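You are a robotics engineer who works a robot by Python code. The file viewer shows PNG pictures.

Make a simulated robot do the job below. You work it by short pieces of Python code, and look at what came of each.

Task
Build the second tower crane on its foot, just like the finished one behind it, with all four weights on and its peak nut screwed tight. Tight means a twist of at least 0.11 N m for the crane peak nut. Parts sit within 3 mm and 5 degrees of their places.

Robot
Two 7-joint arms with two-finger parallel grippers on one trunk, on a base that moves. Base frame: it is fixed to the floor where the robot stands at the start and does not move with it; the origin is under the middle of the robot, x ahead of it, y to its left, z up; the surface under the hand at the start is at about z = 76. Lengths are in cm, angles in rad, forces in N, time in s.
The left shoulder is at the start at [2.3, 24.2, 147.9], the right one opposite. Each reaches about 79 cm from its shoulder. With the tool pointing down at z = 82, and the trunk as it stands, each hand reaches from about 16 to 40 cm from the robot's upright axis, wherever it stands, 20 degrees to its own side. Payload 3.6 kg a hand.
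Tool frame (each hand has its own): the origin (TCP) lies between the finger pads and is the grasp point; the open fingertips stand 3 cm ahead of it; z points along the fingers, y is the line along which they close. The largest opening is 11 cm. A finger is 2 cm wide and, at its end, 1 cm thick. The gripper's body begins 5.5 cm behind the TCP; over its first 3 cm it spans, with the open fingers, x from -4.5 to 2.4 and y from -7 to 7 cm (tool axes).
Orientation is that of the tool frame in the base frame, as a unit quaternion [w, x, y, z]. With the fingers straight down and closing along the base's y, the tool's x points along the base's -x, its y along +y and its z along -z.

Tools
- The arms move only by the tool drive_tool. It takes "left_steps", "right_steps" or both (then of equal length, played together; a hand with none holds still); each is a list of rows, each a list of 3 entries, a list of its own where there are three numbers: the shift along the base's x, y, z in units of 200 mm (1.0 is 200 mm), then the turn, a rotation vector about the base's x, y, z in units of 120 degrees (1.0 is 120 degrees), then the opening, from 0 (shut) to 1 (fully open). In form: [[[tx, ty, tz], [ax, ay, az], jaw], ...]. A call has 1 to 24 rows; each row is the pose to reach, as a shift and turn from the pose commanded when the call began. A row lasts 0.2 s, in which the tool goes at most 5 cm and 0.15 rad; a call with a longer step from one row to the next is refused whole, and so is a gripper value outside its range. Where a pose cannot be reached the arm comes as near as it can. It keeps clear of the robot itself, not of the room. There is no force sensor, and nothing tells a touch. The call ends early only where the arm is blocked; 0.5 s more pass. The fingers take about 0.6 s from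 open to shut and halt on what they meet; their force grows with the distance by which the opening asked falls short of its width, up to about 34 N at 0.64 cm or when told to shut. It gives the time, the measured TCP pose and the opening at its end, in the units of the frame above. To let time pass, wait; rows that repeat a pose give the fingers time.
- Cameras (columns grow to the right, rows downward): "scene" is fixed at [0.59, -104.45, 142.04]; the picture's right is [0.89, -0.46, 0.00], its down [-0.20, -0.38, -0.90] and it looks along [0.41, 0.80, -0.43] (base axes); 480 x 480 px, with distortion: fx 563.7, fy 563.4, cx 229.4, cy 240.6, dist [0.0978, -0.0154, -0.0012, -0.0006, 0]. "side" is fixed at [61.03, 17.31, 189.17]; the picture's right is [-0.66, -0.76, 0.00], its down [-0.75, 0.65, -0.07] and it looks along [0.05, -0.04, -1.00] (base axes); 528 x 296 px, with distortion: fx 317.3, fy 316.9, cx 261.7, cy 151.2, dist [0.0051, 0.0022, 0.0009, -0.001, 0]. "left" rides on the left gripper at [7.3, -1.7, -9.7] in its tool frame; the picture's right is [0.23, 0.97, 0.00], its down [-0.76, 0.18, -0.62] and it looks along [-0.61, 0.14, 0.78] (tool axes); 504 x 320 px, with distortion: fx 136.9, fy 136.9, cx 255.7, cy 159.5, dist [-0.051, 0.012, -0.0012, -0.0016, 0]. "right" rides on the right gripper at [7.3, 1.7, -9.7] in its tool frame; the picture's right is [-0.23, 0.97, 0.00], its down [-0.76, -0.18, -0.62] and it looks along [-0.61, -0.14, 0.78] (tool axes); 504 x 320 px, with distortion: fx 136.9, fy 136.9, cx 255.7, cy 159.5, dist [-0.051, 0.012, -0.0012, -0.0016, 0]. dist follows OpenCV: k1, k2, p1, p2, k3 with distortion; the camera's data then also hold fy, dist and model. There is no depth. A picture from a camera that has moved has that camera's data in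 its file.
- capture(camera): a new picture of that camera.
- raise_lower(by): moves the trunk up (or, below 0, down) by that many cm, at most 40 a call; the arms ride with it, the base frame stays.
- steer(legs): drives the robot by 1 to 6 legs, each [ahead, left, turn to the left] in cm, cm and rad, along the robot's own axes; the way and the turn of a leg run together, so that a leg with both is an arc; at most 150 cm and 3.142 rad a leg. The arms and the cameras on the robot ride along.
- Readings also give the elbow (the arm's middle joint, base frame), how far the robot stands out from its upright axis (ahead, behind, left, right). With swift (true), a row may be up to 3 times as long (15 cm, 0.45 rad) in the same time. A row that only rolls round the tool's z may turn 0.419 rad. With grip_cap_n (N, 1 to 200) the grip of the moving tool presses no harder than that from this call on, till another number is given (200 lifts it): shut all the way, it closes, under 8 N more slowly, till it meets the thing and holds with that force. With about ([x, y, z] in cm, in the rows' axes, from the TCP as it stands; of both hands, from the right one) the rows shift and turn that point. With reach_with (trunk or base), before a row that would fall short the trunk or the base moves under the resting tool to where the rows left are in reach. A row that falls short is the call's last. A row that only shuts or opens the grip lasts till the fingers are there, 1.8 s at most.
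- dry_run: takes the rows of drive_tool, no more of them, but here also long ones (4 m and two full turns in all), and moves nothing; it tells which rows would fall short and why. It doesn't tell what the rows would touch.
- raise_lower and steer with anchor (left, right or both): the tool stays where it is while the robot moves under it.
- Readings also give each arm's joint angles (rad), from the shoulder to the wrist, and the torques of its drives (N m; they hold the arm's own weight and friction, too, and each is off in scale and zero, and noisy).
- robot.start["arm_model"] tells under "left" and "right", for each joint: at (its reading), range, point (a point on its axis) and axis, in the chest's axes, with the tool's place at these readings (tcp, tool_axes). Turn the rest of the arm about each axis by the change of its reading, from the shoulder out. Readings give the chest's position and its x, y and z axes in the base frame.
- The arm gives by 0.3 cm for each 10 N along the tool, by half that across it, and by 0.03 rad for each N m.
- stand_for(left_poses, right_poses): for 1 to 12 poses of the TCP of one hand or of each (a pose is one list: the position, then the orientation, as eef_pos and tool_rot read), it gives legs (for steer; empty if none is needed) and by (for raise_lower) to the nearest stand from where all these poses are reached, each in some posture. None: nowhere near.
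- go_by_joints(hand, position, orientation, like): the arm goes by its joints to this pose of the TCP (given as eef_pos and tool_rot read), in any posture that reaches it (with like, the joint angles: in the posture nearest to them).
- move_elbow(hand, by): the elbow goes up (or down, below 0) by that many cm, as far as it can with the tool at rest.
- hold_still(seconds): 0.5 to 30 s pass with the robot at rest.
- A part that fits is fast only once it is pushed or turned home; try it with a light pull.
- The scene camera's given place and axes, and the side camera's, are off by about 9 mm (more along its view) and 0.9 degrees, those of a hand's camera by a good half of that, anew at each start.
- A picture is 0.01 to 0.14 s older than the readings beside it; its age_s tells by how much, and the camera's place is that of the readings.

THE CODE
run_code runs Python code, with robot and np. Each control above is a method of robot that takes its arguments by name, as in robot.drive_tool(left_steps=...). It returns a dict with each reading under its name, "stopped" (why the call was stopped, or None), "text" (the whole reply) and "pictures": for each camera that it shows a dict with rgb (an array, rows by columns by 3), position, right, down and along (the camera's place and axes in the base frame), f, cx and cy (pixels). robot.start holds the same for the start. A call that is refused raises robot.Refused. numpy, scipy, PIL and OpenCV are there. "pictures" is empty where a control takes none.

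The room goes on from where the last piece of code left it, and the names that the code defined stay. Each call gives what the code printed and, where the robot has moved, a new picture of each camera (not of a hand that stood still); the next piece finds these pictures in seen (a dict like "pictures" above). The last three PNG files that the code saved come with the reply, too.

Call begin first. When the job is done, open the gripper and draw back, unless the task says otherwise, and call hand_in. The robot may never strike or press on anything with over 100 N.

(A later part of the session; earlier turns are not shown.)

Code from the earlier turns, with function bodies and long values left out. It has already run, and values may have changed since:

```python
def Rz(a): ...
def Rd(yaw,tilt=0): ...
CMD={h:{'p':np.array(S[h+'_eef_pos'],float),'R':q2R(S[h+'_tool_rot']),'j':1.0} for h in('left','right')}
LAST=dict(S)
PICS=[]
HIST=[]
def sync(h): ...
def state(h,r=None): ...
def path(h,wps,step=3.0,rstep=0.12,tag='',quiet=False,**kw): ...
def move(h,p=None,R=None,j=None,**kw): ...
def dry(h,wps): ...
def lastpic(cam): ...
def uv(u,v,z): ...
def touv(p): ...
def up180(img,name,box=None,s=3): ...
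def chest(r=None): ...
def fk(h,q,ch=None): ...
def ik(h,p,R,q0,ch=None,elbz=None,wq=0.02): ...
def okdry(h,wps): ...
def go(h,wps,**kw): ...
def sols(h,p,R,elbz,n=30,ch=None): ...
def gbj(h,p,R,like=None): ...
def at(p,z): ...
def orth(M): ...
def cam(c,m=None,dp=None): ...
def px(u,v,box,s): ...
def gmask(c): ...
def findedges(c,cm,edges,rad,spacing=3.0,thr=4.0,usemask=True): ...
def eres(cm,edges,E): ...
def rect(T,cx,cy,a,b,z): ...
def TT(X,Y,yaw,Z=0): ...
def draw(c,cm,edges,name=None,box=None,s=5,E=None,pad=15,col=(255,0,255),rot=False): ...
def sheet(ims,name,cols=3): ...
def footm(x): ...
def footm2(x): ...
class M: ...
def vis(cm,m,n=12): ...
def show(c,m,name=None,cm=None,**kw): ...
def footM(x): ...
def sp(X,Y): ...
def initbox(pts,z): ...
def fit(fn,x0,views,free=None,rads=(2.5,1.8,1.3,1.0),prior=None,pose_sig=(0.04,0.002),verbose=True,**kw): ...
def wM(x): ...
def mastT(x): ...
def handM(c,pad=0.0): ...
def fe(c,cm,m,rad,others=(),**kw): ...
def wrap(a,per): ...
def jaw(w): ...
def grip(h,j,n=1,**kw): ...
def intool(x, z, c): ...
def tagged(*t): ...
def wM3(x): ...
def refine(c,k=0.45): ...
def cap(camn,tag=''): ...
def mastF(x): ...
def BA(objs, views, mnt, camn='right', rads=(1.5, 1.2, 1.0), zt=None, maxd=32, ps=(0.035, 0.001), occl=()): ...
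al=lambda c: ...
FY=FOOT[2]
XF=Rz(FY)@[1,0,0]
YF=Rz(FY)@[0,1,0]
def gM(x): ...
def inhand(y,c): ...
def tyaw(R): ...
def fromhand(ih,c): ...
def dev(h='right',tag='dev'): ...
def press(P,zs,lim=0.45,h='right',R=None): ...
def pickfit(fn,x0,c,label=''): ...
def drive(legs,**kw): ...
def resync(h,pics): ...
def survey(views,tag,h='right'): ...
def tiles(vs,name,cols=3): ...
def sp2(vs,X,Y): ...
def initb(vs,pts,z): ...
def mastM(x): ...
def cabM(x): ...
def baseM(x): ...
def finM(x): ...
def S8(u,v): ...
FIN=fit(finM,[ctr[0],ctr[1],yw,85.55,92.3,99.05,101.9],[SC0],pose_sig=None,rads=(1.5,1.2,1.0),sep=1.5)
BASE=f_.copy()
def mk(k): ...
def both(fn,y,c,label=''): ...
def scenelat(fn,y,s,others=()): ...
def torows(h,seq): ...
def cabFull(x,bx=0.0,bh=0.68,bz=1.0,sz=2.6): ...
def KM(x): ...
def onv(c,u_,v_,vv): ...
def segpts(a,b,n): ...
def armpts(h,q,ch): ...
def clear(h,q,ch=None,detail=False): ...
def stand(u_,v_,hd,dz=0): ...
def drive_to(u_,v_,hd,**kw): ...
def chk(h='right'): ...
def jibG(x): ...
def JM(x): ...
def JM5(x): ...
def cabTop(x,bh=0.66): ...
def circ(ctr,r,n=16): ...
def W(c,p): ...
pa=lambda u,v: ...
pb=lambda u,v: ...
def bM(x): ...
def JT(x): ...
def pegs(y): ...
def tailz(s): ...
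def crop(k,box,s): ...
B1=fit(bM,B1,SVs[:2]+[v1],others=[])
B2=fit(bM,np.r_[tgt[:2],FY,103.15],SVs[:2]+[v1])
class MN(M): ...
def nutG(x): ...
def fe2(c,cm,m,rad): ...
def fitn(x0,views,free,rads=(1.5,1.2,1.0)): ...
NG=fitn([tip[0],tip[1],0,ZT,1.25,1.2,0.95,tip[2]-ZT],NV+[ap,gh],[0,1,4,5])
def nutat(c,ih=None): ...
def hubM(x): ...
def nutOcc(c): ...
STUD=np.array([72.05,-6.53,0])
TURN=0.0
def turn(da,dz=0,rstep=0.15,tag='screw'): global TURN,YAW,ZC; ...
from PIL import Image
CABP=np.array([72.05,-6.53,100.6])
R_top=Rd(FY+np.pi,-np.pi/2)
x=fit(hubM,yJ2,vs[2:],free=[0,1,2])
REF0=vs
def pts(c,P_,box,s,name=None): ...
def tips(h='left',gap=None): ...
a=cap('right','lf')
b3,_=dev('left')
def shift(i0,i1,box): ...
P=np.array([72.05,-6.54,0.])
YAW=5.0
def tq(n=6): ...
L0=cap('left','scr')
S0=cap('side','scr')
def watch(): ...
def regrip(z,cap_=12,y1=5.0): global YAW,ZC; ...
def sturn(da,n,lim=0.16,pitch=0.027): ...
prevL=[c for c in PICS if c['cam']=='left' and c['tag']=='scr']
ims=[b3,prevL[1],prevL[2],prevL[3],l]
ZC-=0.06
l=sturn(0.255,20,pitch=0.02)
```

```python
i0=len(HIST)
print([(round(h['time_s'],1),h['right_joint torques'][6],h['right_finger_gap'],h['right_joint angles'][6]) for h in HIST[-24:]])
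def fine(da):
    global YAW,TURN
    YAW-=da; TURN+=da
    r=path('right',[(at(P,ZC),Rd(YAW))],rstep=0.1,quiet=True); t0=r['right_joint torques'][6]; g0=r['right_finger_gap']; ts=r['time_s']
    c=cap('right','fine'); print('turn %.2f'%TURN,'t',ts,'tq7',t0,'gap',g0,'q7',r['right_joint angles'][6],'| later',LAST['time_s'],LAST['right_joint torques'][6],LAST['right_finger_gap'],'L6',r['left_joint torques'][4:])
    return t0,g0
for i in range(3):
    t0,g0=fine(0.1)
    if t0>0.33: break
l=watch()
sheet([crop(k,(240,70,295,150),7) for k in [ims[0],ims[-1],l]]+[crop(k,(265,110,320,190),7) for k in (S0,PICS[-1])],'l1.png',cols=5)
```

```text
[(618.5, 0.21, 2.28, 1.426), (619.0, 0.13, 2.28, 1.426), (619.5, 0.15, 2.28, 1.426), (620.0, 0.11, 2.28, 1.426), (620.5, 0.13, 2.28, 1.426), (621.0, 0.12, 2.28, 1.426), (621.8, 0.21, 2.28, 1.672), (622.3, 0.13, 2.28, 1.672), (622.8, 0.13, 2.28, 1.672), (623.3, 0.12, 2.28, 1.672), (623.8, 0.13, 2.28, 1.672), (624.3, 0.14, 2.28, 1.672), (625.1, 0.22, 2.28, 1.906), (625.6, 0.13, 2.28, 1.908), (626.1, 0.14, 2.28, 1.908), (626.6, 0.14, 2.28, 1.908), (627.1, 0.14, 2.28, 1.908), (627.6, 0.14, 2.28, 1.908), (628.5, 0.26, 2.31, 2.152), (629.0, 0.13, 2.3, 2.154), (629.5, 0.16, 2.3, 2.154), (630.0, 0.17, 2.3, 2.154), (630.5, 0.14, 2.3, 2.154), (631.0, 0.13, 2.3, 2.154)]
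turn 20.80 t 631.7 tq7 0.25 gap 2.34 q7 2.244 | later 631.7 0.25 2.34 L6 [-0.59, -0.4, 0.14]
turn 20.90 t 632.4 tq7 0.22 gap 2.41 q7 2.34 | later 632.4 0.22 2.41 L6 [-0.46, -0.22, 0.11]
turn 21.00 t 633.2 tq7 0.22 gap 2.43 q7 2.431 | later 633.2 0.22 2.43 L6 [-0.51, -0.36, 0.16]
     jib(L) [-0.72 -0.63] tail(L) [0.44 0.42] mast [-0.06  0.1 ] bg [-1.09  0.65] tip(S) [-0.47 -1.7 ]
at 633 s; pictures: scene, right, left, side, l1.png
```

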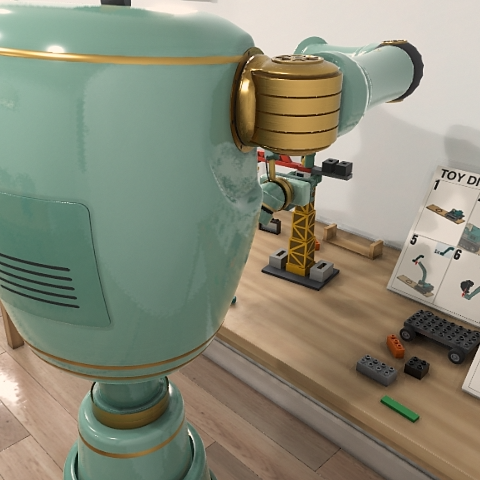

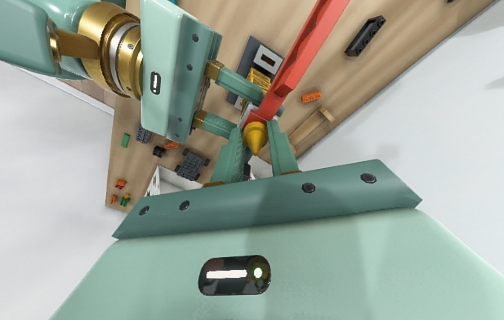

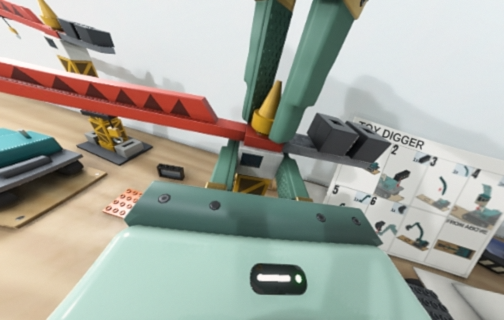

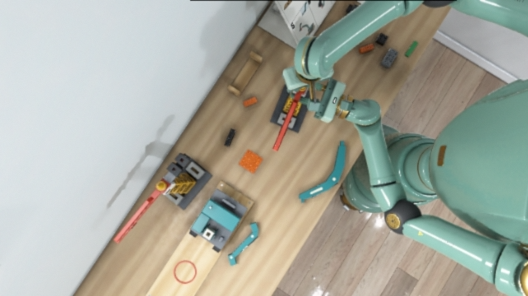

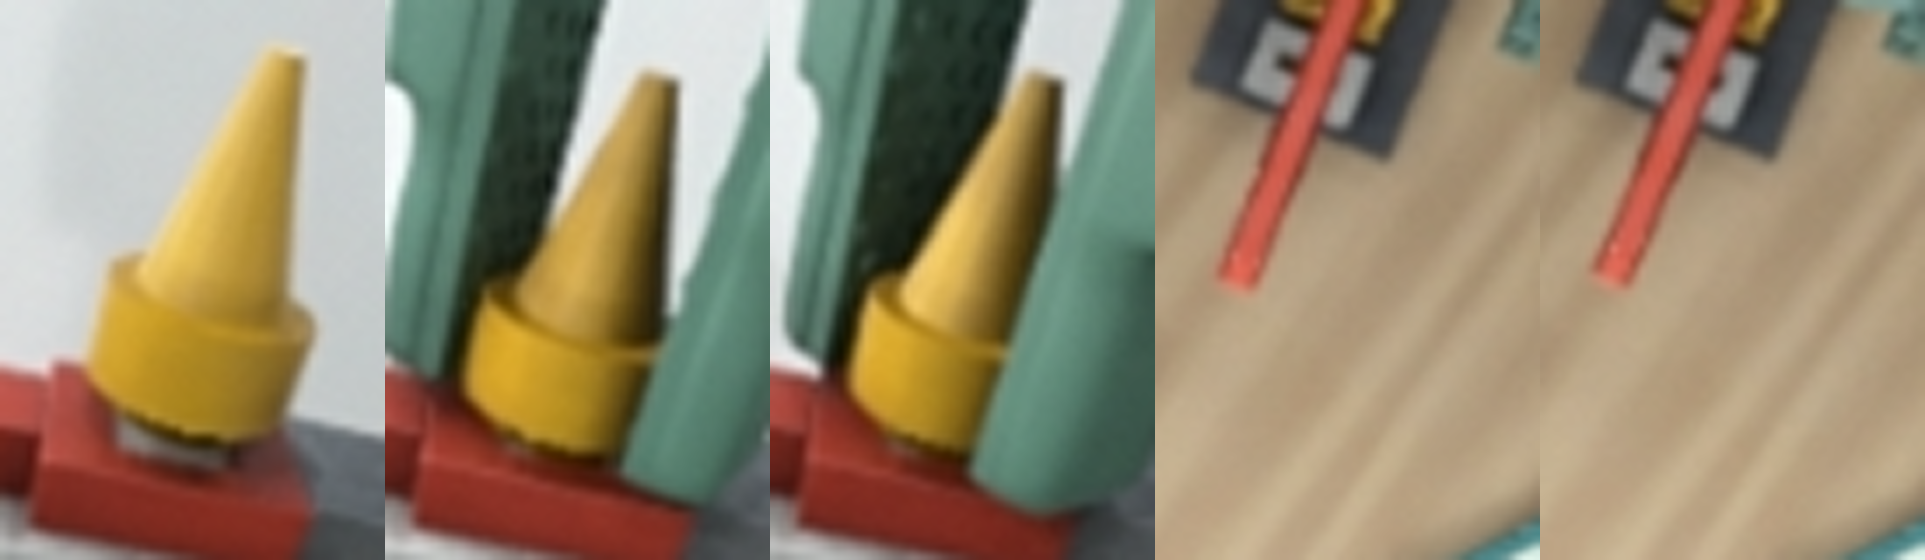

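```python
regrip(106.55,cap_=20,y1=3.12)
L1=cap('left','scr'); m0=tq(3)
def lrot(l,ref):
    s=shift(ref,l,(395,60,500,260)); s2=shift(ref,l,(0,130,110,200)); return s,s2
for i in range(6):
    t0,g0=fine(0.12); l=cap('left','fine'); print('      left view',lrot(l,L1),'jib',shift(L0,l,(20,60,160,125)))
    if t0>0.32 or g0>2.36: break
l=watch()
sheet([crop(k,(240,70,295,150),7) for k in [ims[0],ims[-1],l]]+[crop(k,(265,110,320,190),7) for k in (S0,PICS[-1])],'l1.png',cols=5)
```

```text
right p [ 71.98  -6.52 106.58] err [-0.07  0.02  0.03] rot err(deg) [0.02 0.11 0.19] gap 3.6 
   q [1.646, 0.271, -1.66, 1.103, 2.173, -1.799, 2.436] elb [66.45, -34.88, 127.57] tq [12.87, -0.69, 7.62, -0.3, -0.1, 0.03, 0.1]
  cmd [ 72.05  -6.54 106.55] dev [ 0.   -0.04 -0.2 ] tilt [-0.18  0.03  0.14] gap 3.6 tq [12.38, -1.11, 6.81, 3.39, -0.16, 0.09, 0.12]
right p [ 72.02  -6.54 106.53] err [-0.03  0.   -0.02] rot err(deg) [-0.   -0.11 -0.02] gap 2.26 
   q [1.379, 0.223, -1.14, 1.105, 1.943, -2.208, -0.911] elb [65.11, -34.49, 121.07] tq [12.23, -1.6, 6.07, 3.53, 0.09, 0.07, 0.12]
  cmd [ 72.05  -6.54 106.55] dev [-0.05 -0.05 -0.05] tilt [-0.   -0.1  -0.05] gap 2.26 tq [12.23, -1.6, 6.07, 3.53, 0.09, 0.07, 0.12]
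  R tq [11.763, -0.463, 6.213, 3.217, -0.047, -0.057, 0.077, -0.909] sd7 0.012 
  L tq [11.61, -5.037, 2.32, 3.827, -0.42, -0.133, 0.153]
turn 21.12 t 643.0 tq7 0.26 gap 2.29 q7 -0.805 | later 643.0 0.26 2.29 L6 [-0.57, -0.31, 0.16]
      left view (array([-2.01, -1.5 ], dtype=float32), array([-1.79,  0.68], dtype=float32)) jib [-1.4  -0.82]
turn 21.24 t 643.8 tq7 0.27 gap 2.29 q7 -0.684 | later 643.8 0.27 2.29 L6 [-0.58, -0.32, 0.18]
      left view (array([-1.99, -1.67], dtype=float32), array([-1.94,  0.79], dtype=float32)) jib [-1.77 -1.04]
turn 21.36 t 644.5 tq7 0.27 gap 2.29 q7 -0.574 | later 644.5 0.27 2.29 L6 [-0.54, -0.23, 0.1]
      left view (array([-1.79, -1.62], dtype=float32), array([-1.87,  0.7 ], dtype=float32)) jib [-1.75 -1.04]
turn 21.48 t 645.1 tq7 0.32 gap 2.29 q7 -0.466 | later 645.1 0.32 2.29 L6 [-0.42, -0.22, 0.06]
      left view (array([-1.87, -1.79], dtype=float32), array([-2. ,  0.9], dtype=float32)) jib [-2.05 -1.38]
turn 21.60 t 645.9 tq7 0.3 gap 2.29 q7 -0.342 | later 645.9 0.3 2.29 L6 [-0.4, -0.32, 0.11]
      left view (array([-2.1 , -1.91], dtype=float32), array([-2.37,  1.2 ], dtype=float32)) jib [-2.42 -1.56]
turn 21.72 t 646.5 tq7 0.32 gap 2.29 q7 -0.232 | later 646.5 0.32 2.29 L6 [-0.47, -0.41, 0.13]
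      left view (array([-2.31, -2.03], dtype=float32), array([-2.43,  1.05], dtype=float32)) jib [-2.46 -1.69]
     jib(L) [-2.47 -1.7 ] tail(L) [1.71 1.18] mast [-0.16  0.09] bg [-2.46  1.13] tip(S) [-0.65 -3.09]
at 647 s; pictures: scene, right, left, side, l1.png
```

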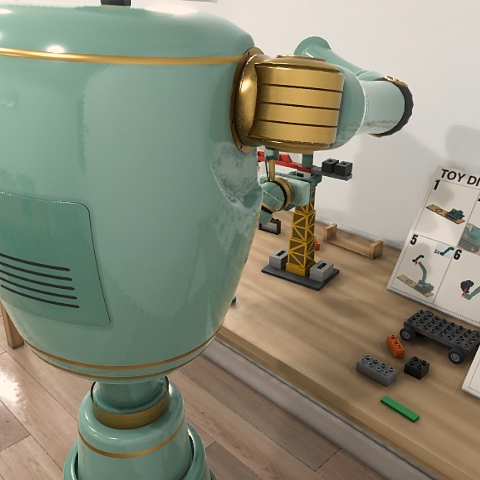

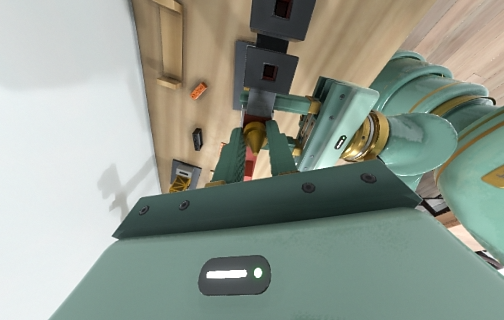

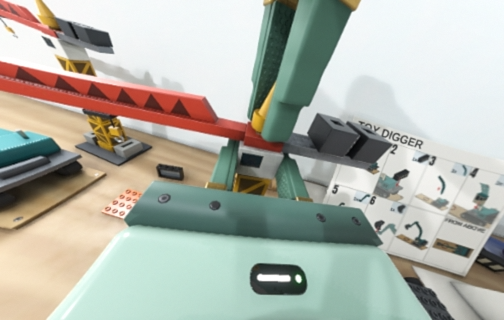

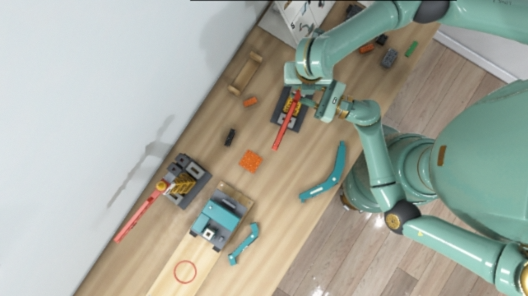

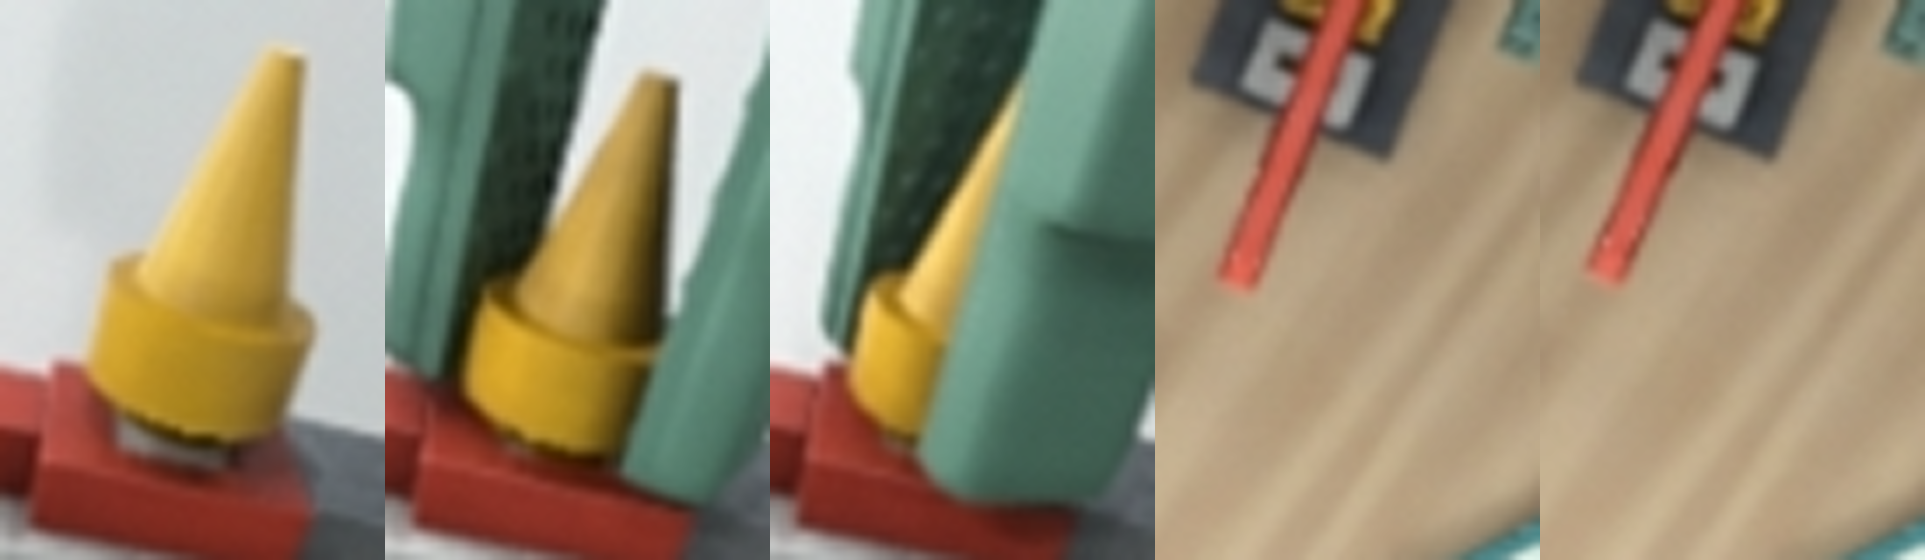

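```python
m1=tq(4)
grip('right',jaw(3.6),n=2)
path('right',[(at(P,109),Rd(YAW),None),(at(P,112),Rd(YAW),None)],step=1.5,quiet=True)
va=[]
for y_,z in ((2.3,112),(2.95,112),(3.6,112),(3.6,114),(4.3,112),(5.0,112)):
    go('right',[(at(P,z),Rd(y_),None)],quiet=True); va.append(cap('right','aft'))
l=watch()
xh=fit(hubM,x,va,free=[0,1,2,3]); xj=fit(JM,xh,va,free=[0,1,2,3]); xt=fit(JT,xh,va,free=[0,1,2,3])
print('before:'); fit(JM,x,REF0[2:],free=[0,1,2,3]); fit(JT,x,REF0[2:],free=[0,1,2,3])
xn2=fitn(np.r_[STUD[:2],0,103.15,NG[4:]],va,[0,1,3])
sheet([crop(a,(140,40,340,150),4),crop(va[3],(140,40,340,150),4),crop(b3,(150,60,350,190),4),crop(l,(150,60,350,190),4)],'l1.png',cols=2)
```

```text
R tq [12.22, -0.027, 6.708, 2.425, -0.348, 0.015, 0.18, -0.228] sd7 0.067 
  L tq [10.938, -5.705, 2.098, 4.112, -0.46, -0.225, 0.108]
right p [ 72.01  -6.56 106.5 ] err [-0.04 -0.02 -0.05] rot err(deg) [ 0.17 -0.19  0.18] gap 3.55 
   q [1.426, 0.244, -1.237, 1.108, 1.981, -2.124, -0.223] elb [65.71, -35.01, 121.91] tq [12.8, -1.2, 7.23, 2.73, -0.15, 0.05, 0.09]
     jib(L) [ 0.44 -1.04] tail(L) [1.54 0.91] mast [ 0.28 -0.29] bg [0.1  0.22] tip(S) [-0.55 -1.86]
fit [72.02, -6.646, 2.011, 103.03] n 152 med px 0.17
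fit [71.958, -6.6, 2.016, 102.901] n 282 med px 0.14
fit [72.021, -6.642, 2.011, 103.027] n 261 med px 0.26
before:
fit [72.116, -6.591, 2.039, 103.095] n 144 med px 0.27
fit [72.119, -6.586, 2.038, 103.139] n 191 med px 0.27
nut [71.977, -6.532, 0.0, 103.342, 1.235, 1.421, 0.95, 3.954] 100 0.22
at 658 s; pictures: scene, right, side, l1.png
```

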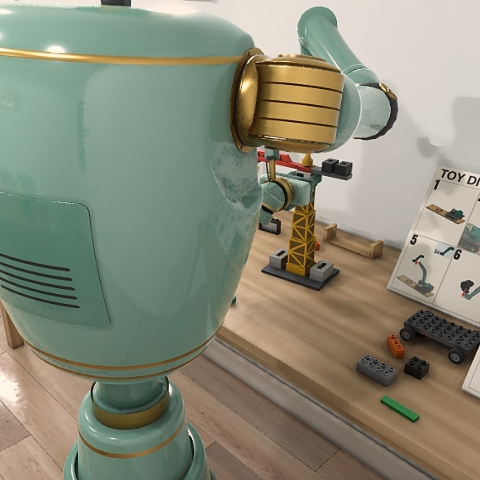

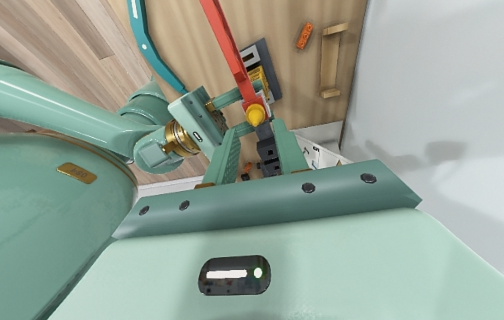

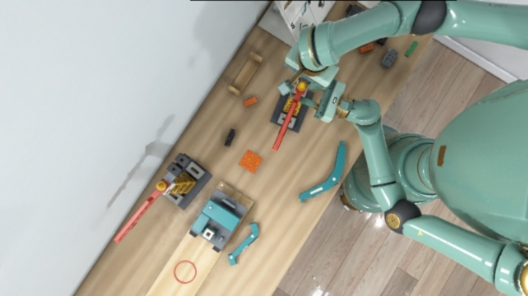

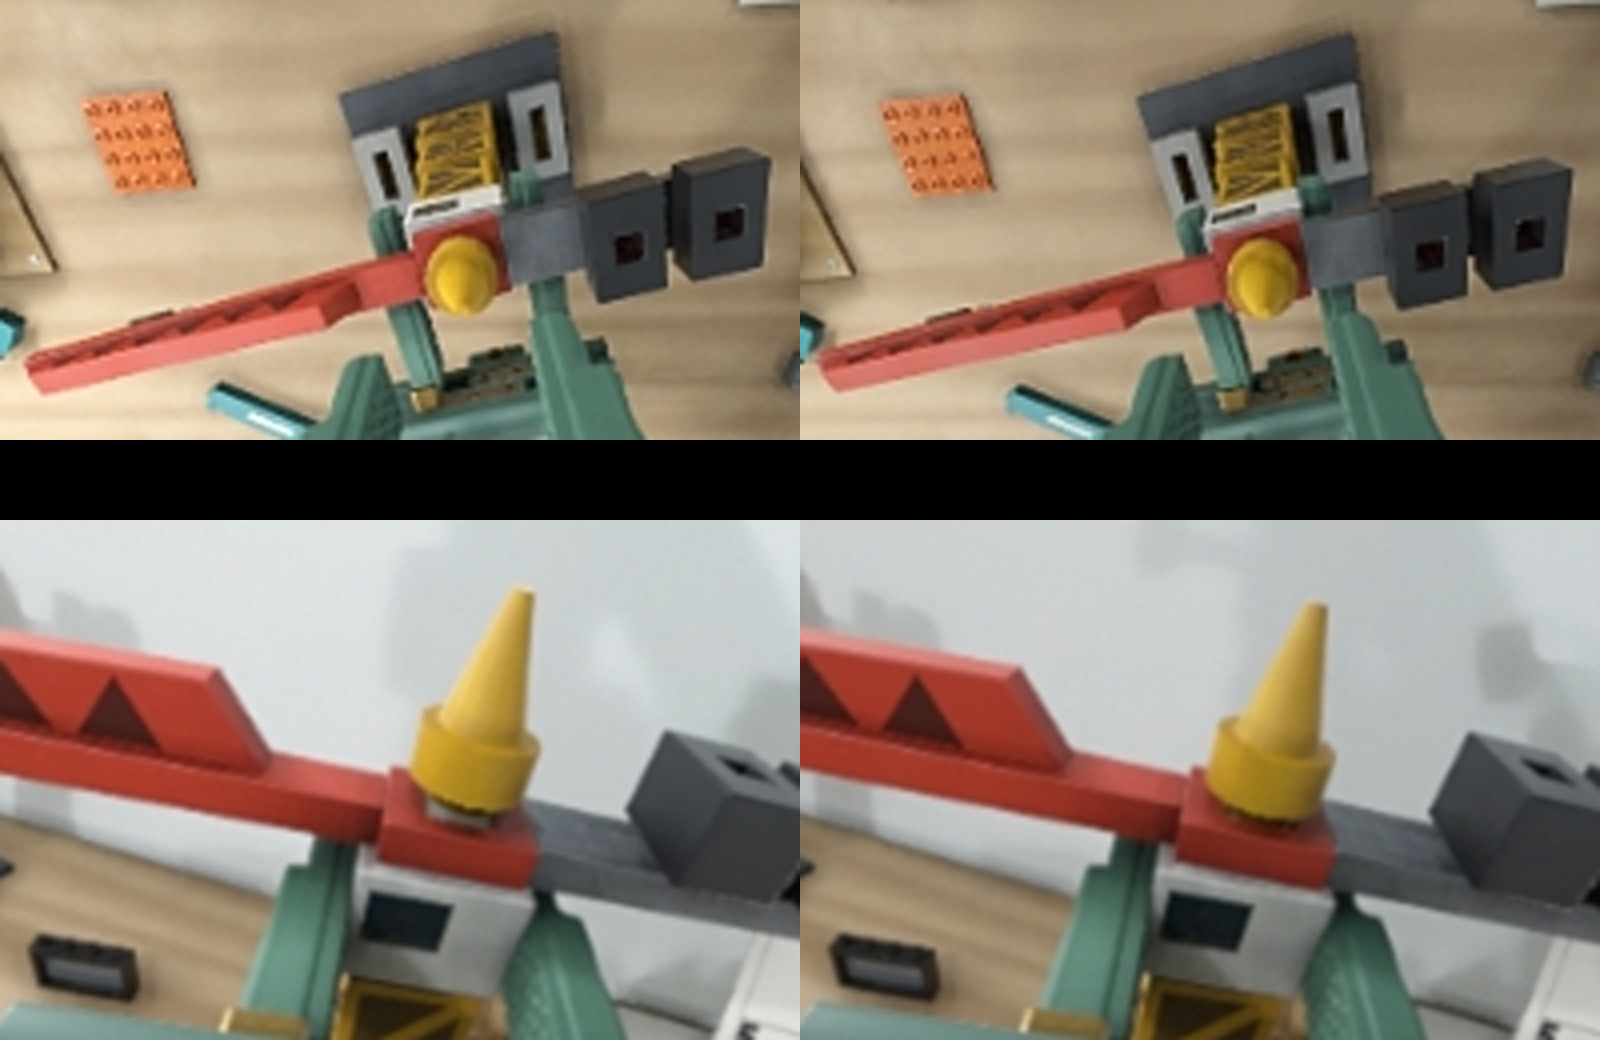

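```python
AX=np.array([72.03,-6.56,0.])
def rotL(da,dp=np.zeros(3)):
    p,R=CMD['left']['p'],CMD['left']['R']; Q=Rz(da)
    path('left',[(AX+Q@(p-AX)+dp,Q@R,None)],step=0.2,rstep=0.01,quiet=True)
go('right',[(at(P,114),Rd(3.6),None)],quiet=True); k0=cap('right','rot')
rotL(0.024)
k1=cap('right','rot'); fit(JM,xj,[k1],free=[0,1,2]); fit(JM,xj,[k0],free=[0,1,2]); dev('left')
for nm,bx in (('tip',(143,118,180,142)),('tail',(288,76,335,114)),('nut',(246,98,266,120)),('foot',(225,48,280,70))): print(nm,shift(k0,k1,bx),shift(a,k1,bx))
sheet([crop(k,(140,40,340,150),4) for k in (a,k0,k1)],'l1.png',cols=2)
```

```text
fit [71.859, -6.4, 2.033, 102.901] n 44 med px 0.19
fit [71.934, -6.552, 2.015, 102.901] n 40 med px 0.13
  cmd [ 71.13  -6.94 100.6 ] dev [ 0.01  0.01 -0.1 ] tilt [-0.26  0.2   0.07] gap 3.74 tq [11.85, -6.58, 2.0, 4.55, -0.69, -0.17, 0.17]
tip [0.39 1.58] [-1.11  0.18]
tail [-0.11 -1.05] [0.42 1.09]
nut [-0.2  -0.18] [-0.06  0.13]
foot [0.05 0.33] [-0.15  0.03]
at 662 s; pictures: scene, right, left, side, l1.png
```

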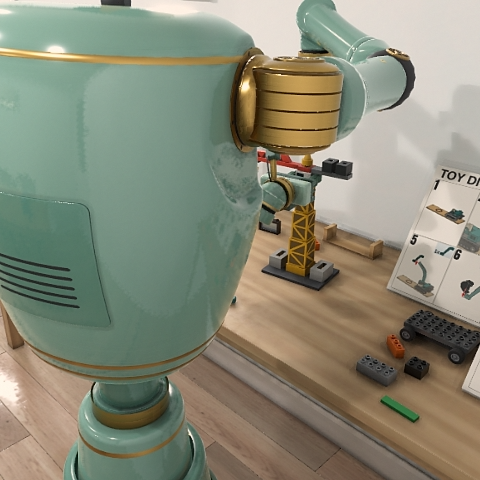

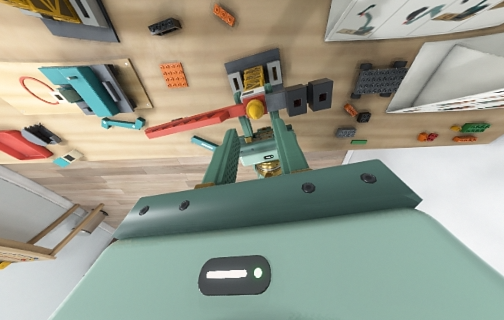

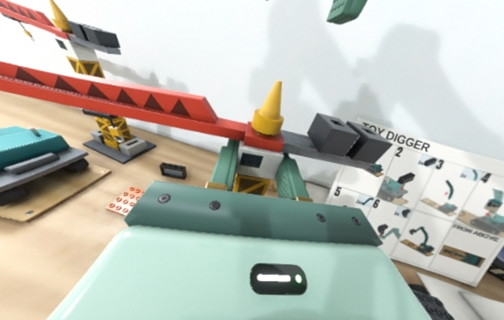

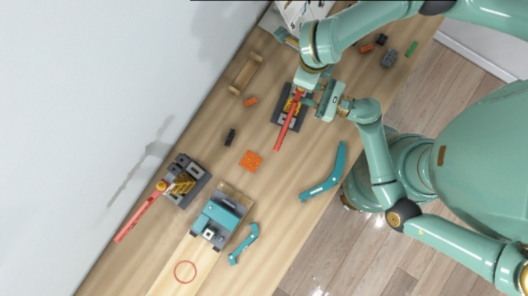

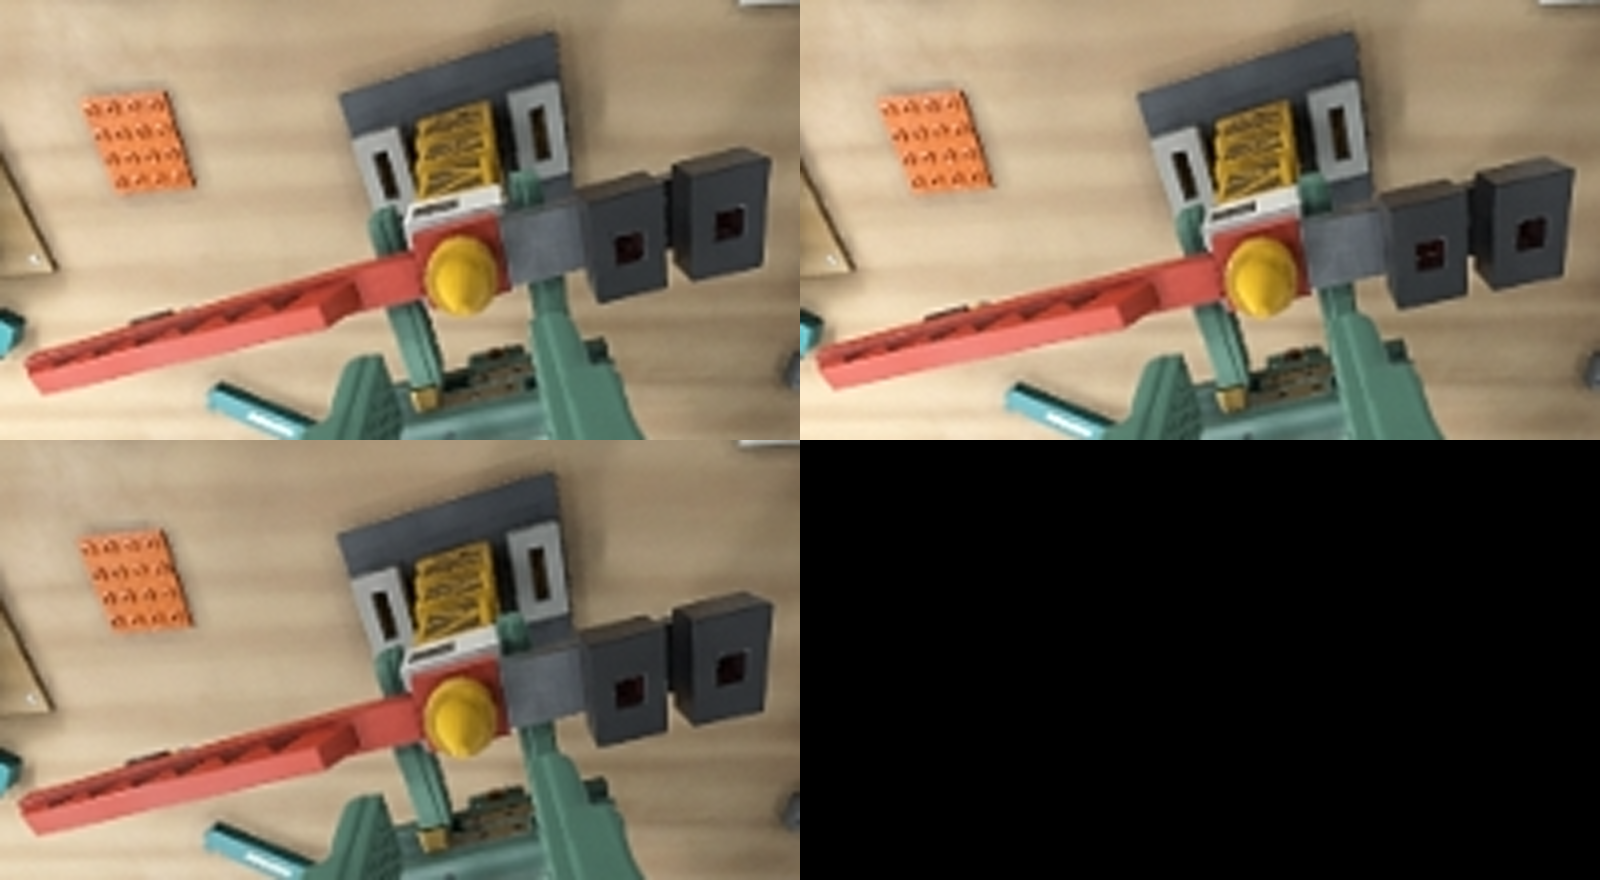

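```python
grip('left',jaw(4.3),n=2); grip('left',jaw(6),n=2)
k2=cap('right','rel'); bL=[cap('left','rel')]
for nm,bx in (('tip',(143,118,180,142)),('tail',(288,76,335,114)),('nut',(246,98,266,120)),('foot',(225,48,280,70))): print(nm,shift(k1,k2,bx))
for b_ in (4,7,12):
    go('left',[(CABP-b_*XF,R_top,None)],step=1,quiet=True); bL.append(cap('left','rel'))
k3=cap('right','rel')
for nm,bx in (('tip',(143,118,180,142)),('tail',(288,76,335,114)),('nut',(246,98,266,120)),('foot',(225,48,280,70))): print(nm,shift(k2,k3,bx))
print('BASE',BASE,'B1',B1,'B2',B2,'FIN',FIN)
```

```text
left p [ 71.19  -7.06 100.52] err [ 0.06 -0.12 -0.08] rot err(deg) [0.2  0.22 0.08] gap 4.32 
   q [0.723, -0.105, -1.23, 1.19, -0.705, -1.161, -1.216] elb [28.31, -3.58, 103.96] tq [11.36, -5.9, 1.89, 4.35, -0.62, -0.05, 0.14]
left p [ 71.16  -6.95 100.54] err [ 0.03 -0.01 -0.06] rot err(deg) [0.12 0.2  0.  ] gap 6.03 
   q [0.723, -0.103, -1.23, 1.192, -0.705, -1.161, -1.216] elb [28.2, -3.76, 104.02] tq [11.48, -6.11, 1.95, 4.29, -0.57, -0.04, 0.15]
tip [0.1  0.01]
tail [ 0.01 -0.28]
nut [ 0.11 -0.57]
foot [-0.01 -0.  ]
tip [ 0.04 -0.02]
tail [ 0.13 -0.01]
nut [-0.01  0.01]
foot [-0.    0.04]
BASE [72.15 -6.43  0.46  0.02] B1 [ 74.58 -11.46   0.47 103.17] B2 [ 75.98 -14.27   0.47 103.23] FIN [ 76.53  39.81   0.18  85.43  92.46  99.04 101.68]
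at 667 s; pictures: scene, left, side
```

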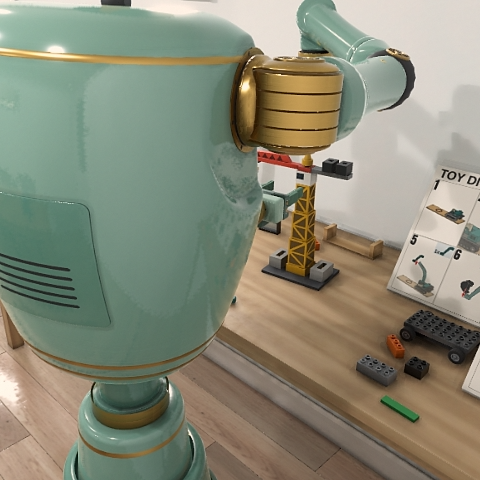

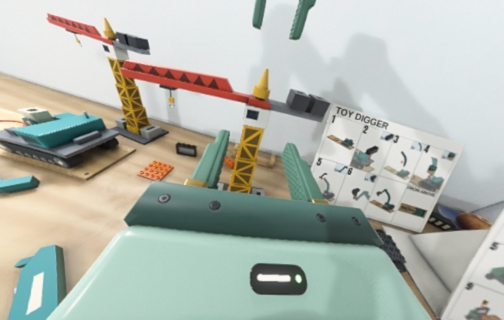

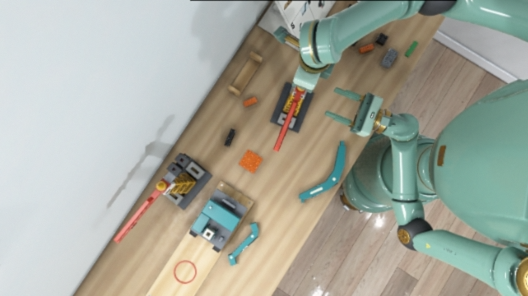

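```python
SV=[]
for dx,dy,yw,z in ((0,0,3.6,114),(4,0,3.6,114),(3,4,4.3,114),(0,3,5.0,114),(3,-4,2.9,114),(0,-4,2.2,115),(-4,-4,1.3,114),(-5,0,0.5,115),(-4,3,-0.2,115)):
    go('right',[(at(P,z)+dx*XF+dy*YF,Rd(yw),None)],step=2,quiet=True); SV.append(cap('right','survey'))
go('right',[(at(P,116)-3*XF-8*YF,Rd(1.0),None),(at(P,116)-3*XF-8*YF,Rd(2.2),None)],step=2,quiet=True)
SL=[]
for b_,dy,z,dyaw in ((12,0,96,0),(12,0,91,0),(14,6,94,-0.4),(14,8,101,-0.45),(16,3,104,0)):
    wp=[(at(CABP-b_*XF+dy*YF,z),Rz(dyaw)@R_top,None)]
    if okdry('left',wp): path('left',wp,step=2,quiet=True); SL.append(cap('left','survey'))
chk('left')
sheet([crop(k,(130,0,380,200),2) for k in SV]+[crop(k,(130,0,380,200),2) for k in SL],'sv.png',cols=4)
```

```text
clear {} elbow [17.6  -5.49 99.82] q [0.494, 0.176, -1.339, 1.906, -0.592, -1.506, -1.386]
at 693 s; pictures: scene, right, left, side, sv.png
```

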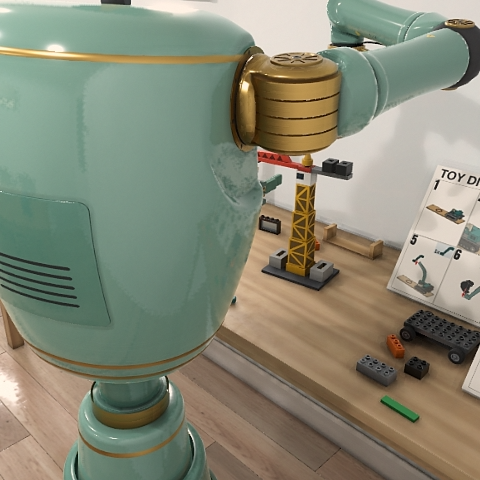

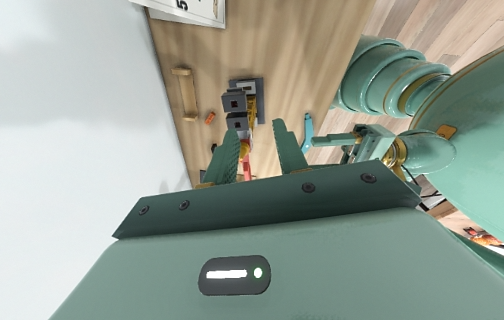

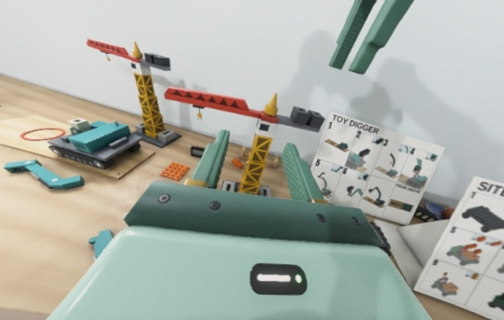

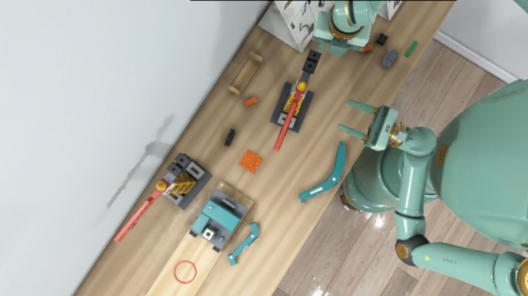

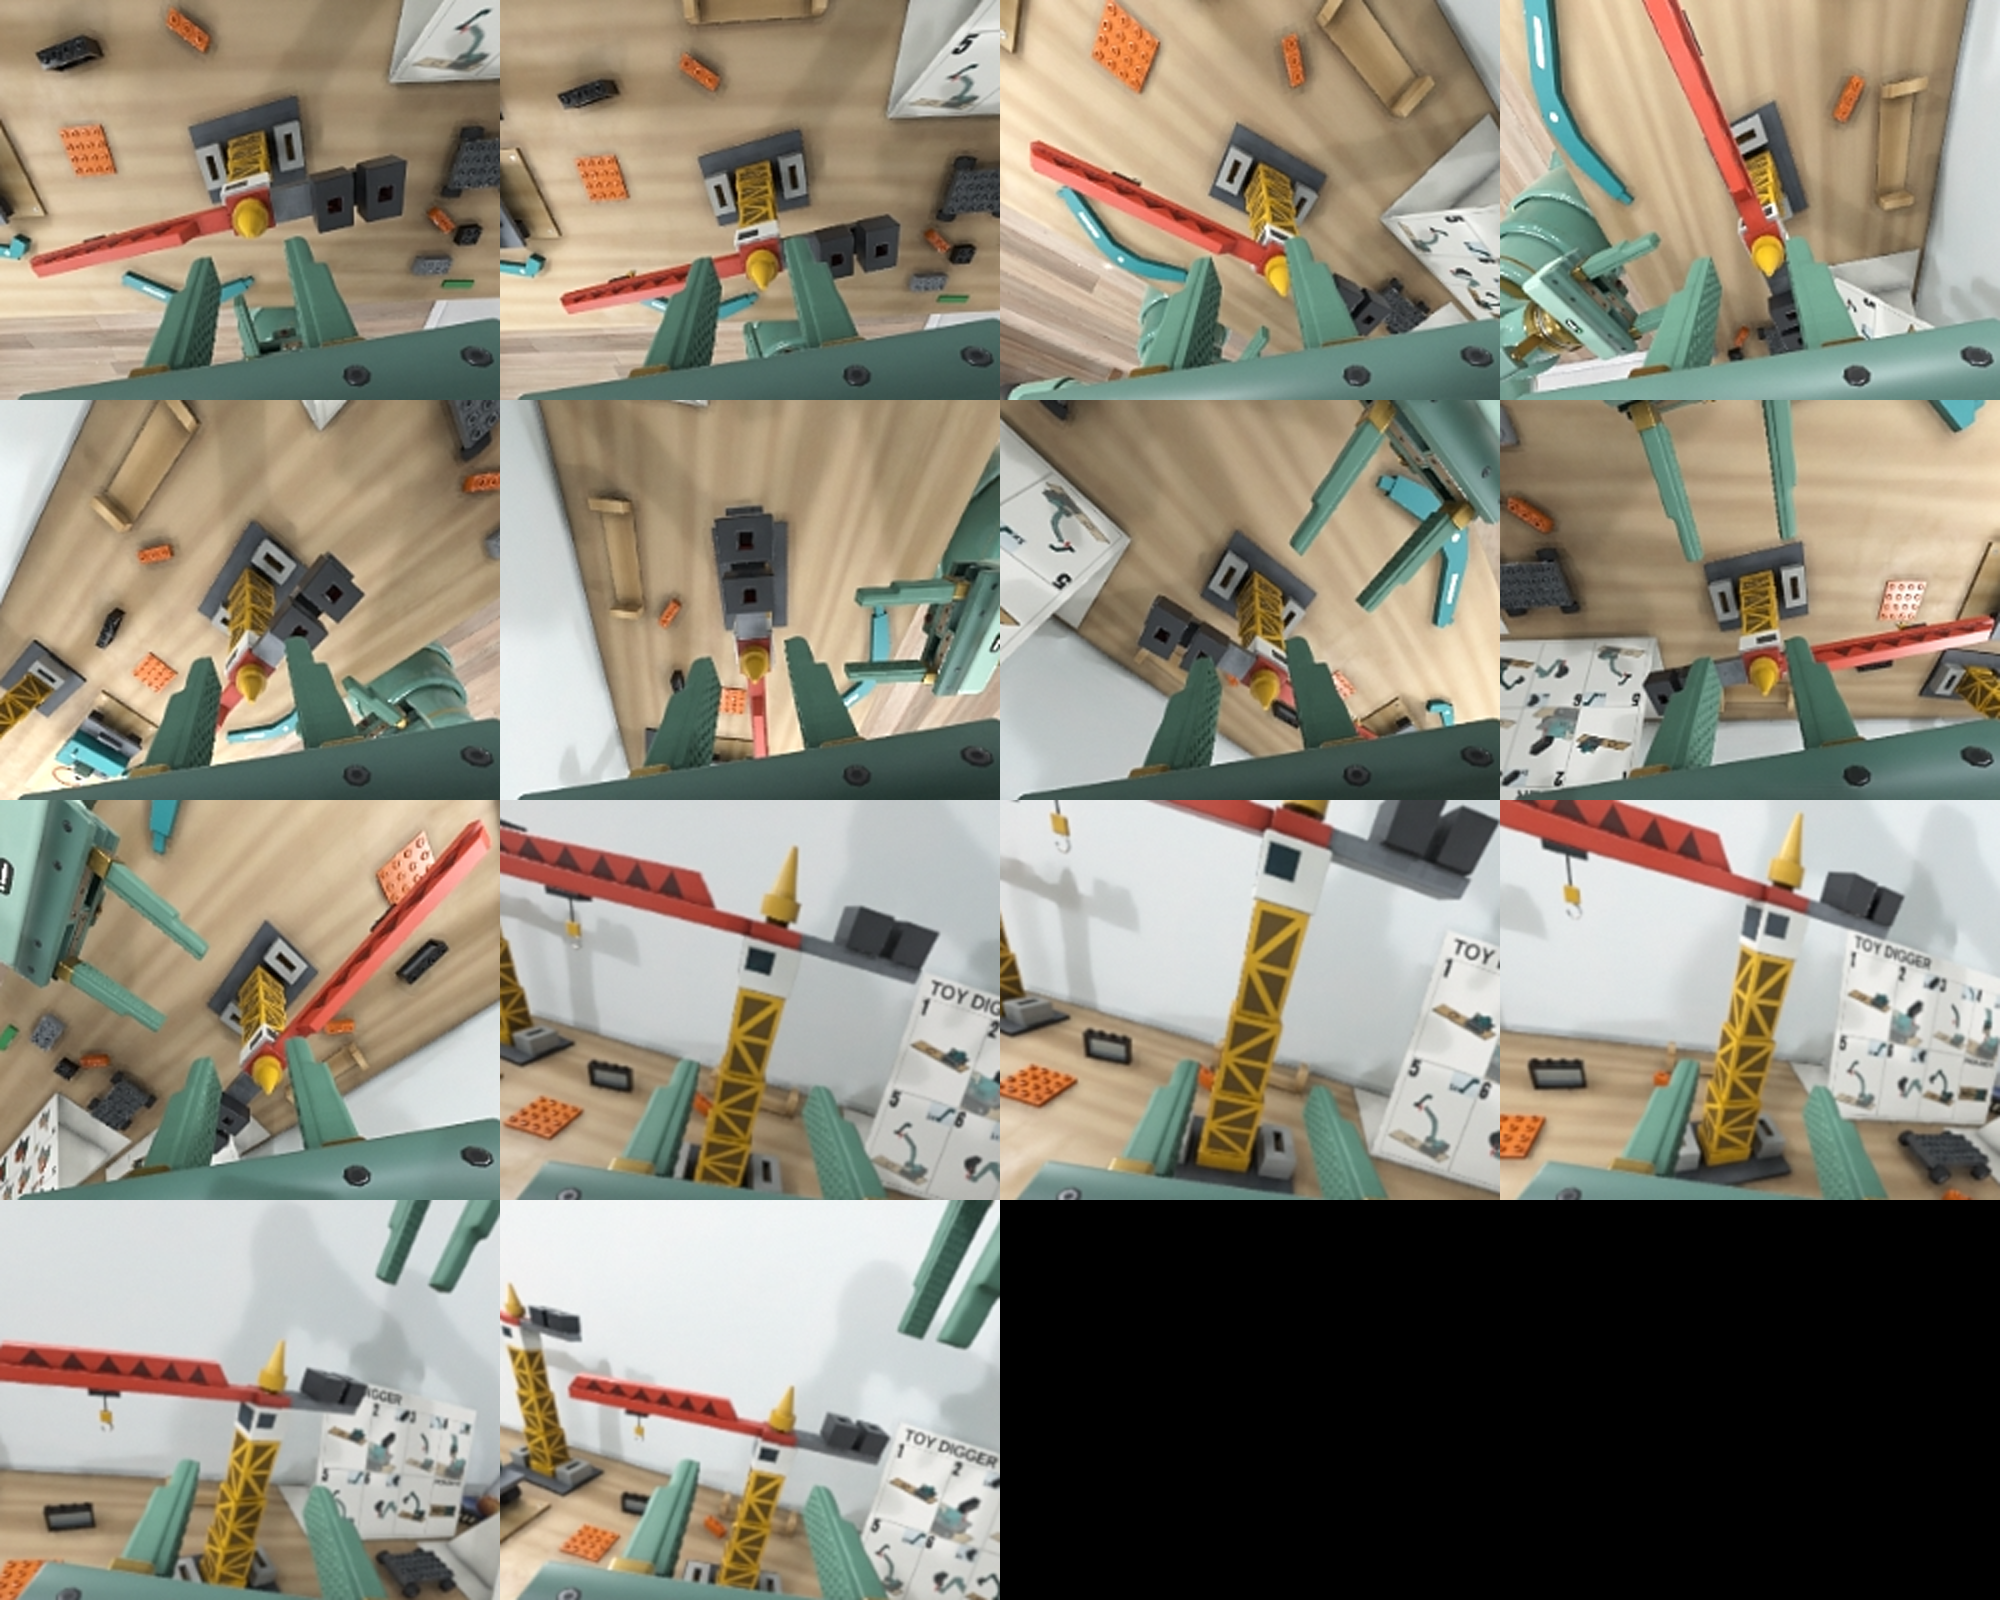

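```python
sheet([crop(SL[0],(240,15,300,105),9),crop(SL[2],(240,0,300,90),9),crop(SL[4],(120,35,180,125),9)],'z1.png')
fb=fit(baseM,BASE,SV,free=[0,1,2,3],others=[finM(np.r_[72.08,-6.5,FY,85.55,92.3,99.1,102.1])] if False else [])
fj=fit(JM,[72.03,-6.58,2.033,103.05],SV,free=[0,1,2,3]); ft=fit(JT,[72.03,-6.58,2.033,103.05],SV,free=[0,1,2,3])
fn_=fitn(np.r_[STUD[:2],0,103.3,NG[4:]],SV,[0,1,3])
b1=fit(bM,B1,SV,free=[0,1,2,3]); b2=fit(bM,B2,SV,free=[0,1,2,3])
Fc=np.r_[fb[:2],0]
for nm,v in (('jib',fj),('jibT',ft),('nut',fn_),('b1',b1),('b2',b2)):
    d=np.r_[v[:2],0]-Fc; print(nm,'dXF %.2f dYF %.2f'%(d@Rz(fb[2])[:,0],d@Rz(fb[2])[:,1]),'yaw',round(v[2]-fb[2],3),'z',round(v[3],2))
```

```text
fit [72.196, -6.448, 0.468, 0.279] n 301 med px 0.20
fit [72.06, -6.486, 2.036, 103.19] n 322 med px 0.13
fit [72.085, -6.639, 2.024, 103.04] n 205 med px 0.25
nut [72.076, -6.515, 0.0, 103.403, 1.235, 1.421, 0.95, 3.954] 138 0.33
fit [74.57, -11.508, 0.462, 103.235] n 103 med px 0.24
fit [76.026, -14.339, 0.476, 103.269] n 114 med px 0.20
jib dXF -0.14 dYF 0.03 yaw 1.568 z 103.19
jibT dXF -0.19 dYF -0.12 yaw 1.556 z 103.04
nut dXF -0.14 dYF -0.01 yaw -0.468 z 103.4
b1 dXF -0.16 dYF -5.59 yaw -0.006 z 103.24
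b2 dXF -0.14 dYF -8.77 yaw 0.008 z 103.27
at 693 s; pictures: z1.png
```

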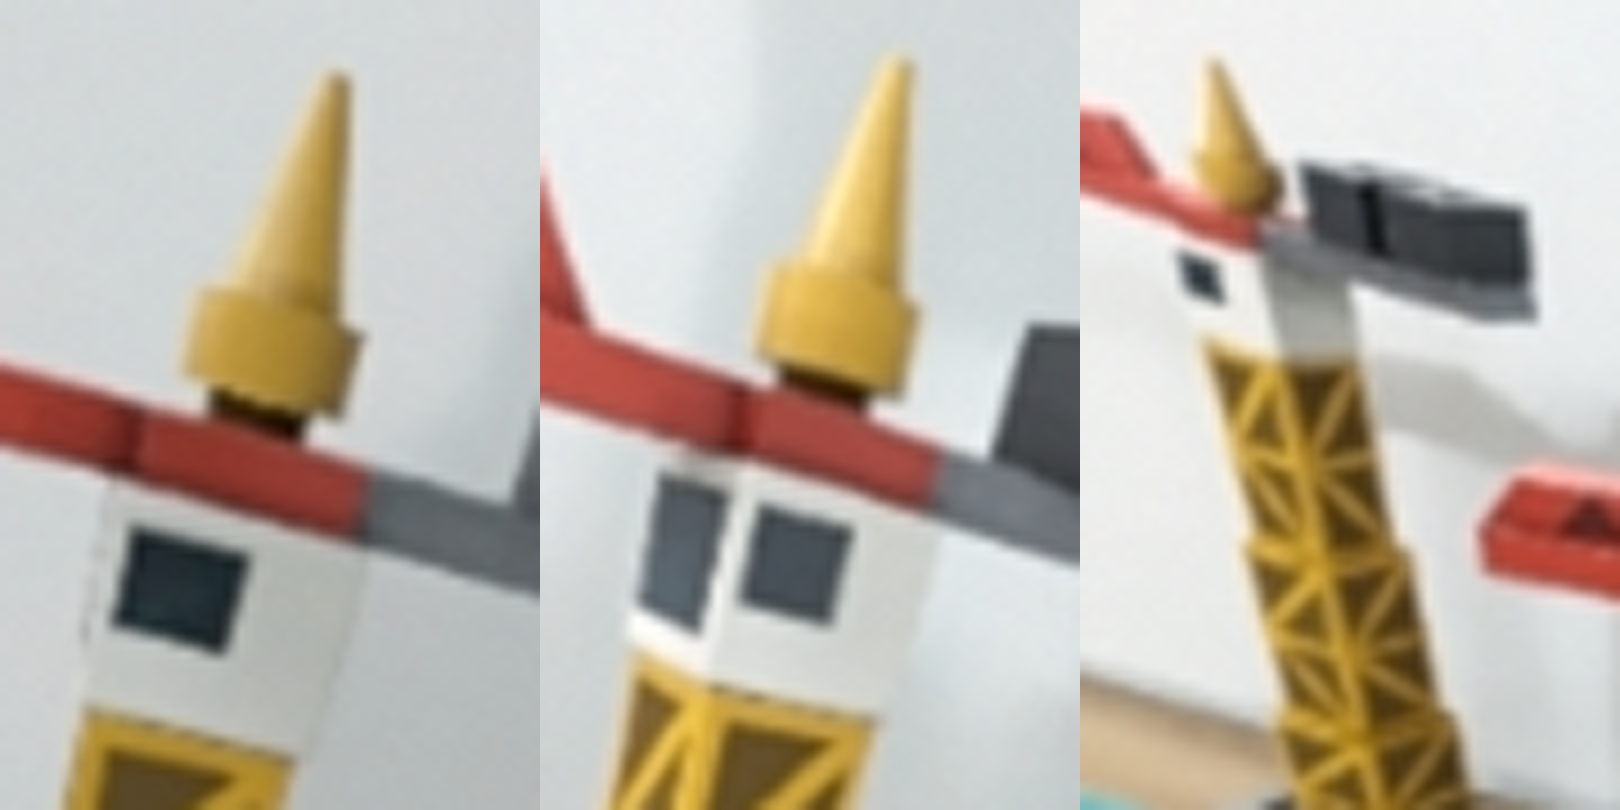

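```python
print(touv(CMD['right']['p']),touv(CMD['left']['p']))
go('right',[(uv(52,-45,116),Rd(2.2),None)],step=2)
x_,y_,h_=LAST['robot x, y, heading']; d=Rz(-h_)@(uv(10,-10,0)-[x_,y_,0])
r=drive([[d[0],d[1],0]]); print(touv(CMD['left']['p']),touv(CMD['right']['p']))
```

```text
[ 65.36 -35.73 116.  ] [ 50.71 -27.04 104.  ]
right p [ 62.84 -27.83 115.9 ] err [-0.05 -0.02 -0.1 ] rot err(deg) [-0.05 -0.1  -0.05] gap 3.55 
   q [1.826, 0.953, -1.538, 2.18, 2.438, -2.037, 0.363] elb [68.7, -55.94, 131.74] tq [7.9, -1.71, 7.53, -1.42, -0.06, -0.03, 0.06]
[12.61, -6.49, 0.647] [10.16 -9.9   0.  ] None
[ 50.9   -0.16 103.95] [ 52.22 -17.92 115.96]
at 697 s; pictures: scene, right, left, side
```

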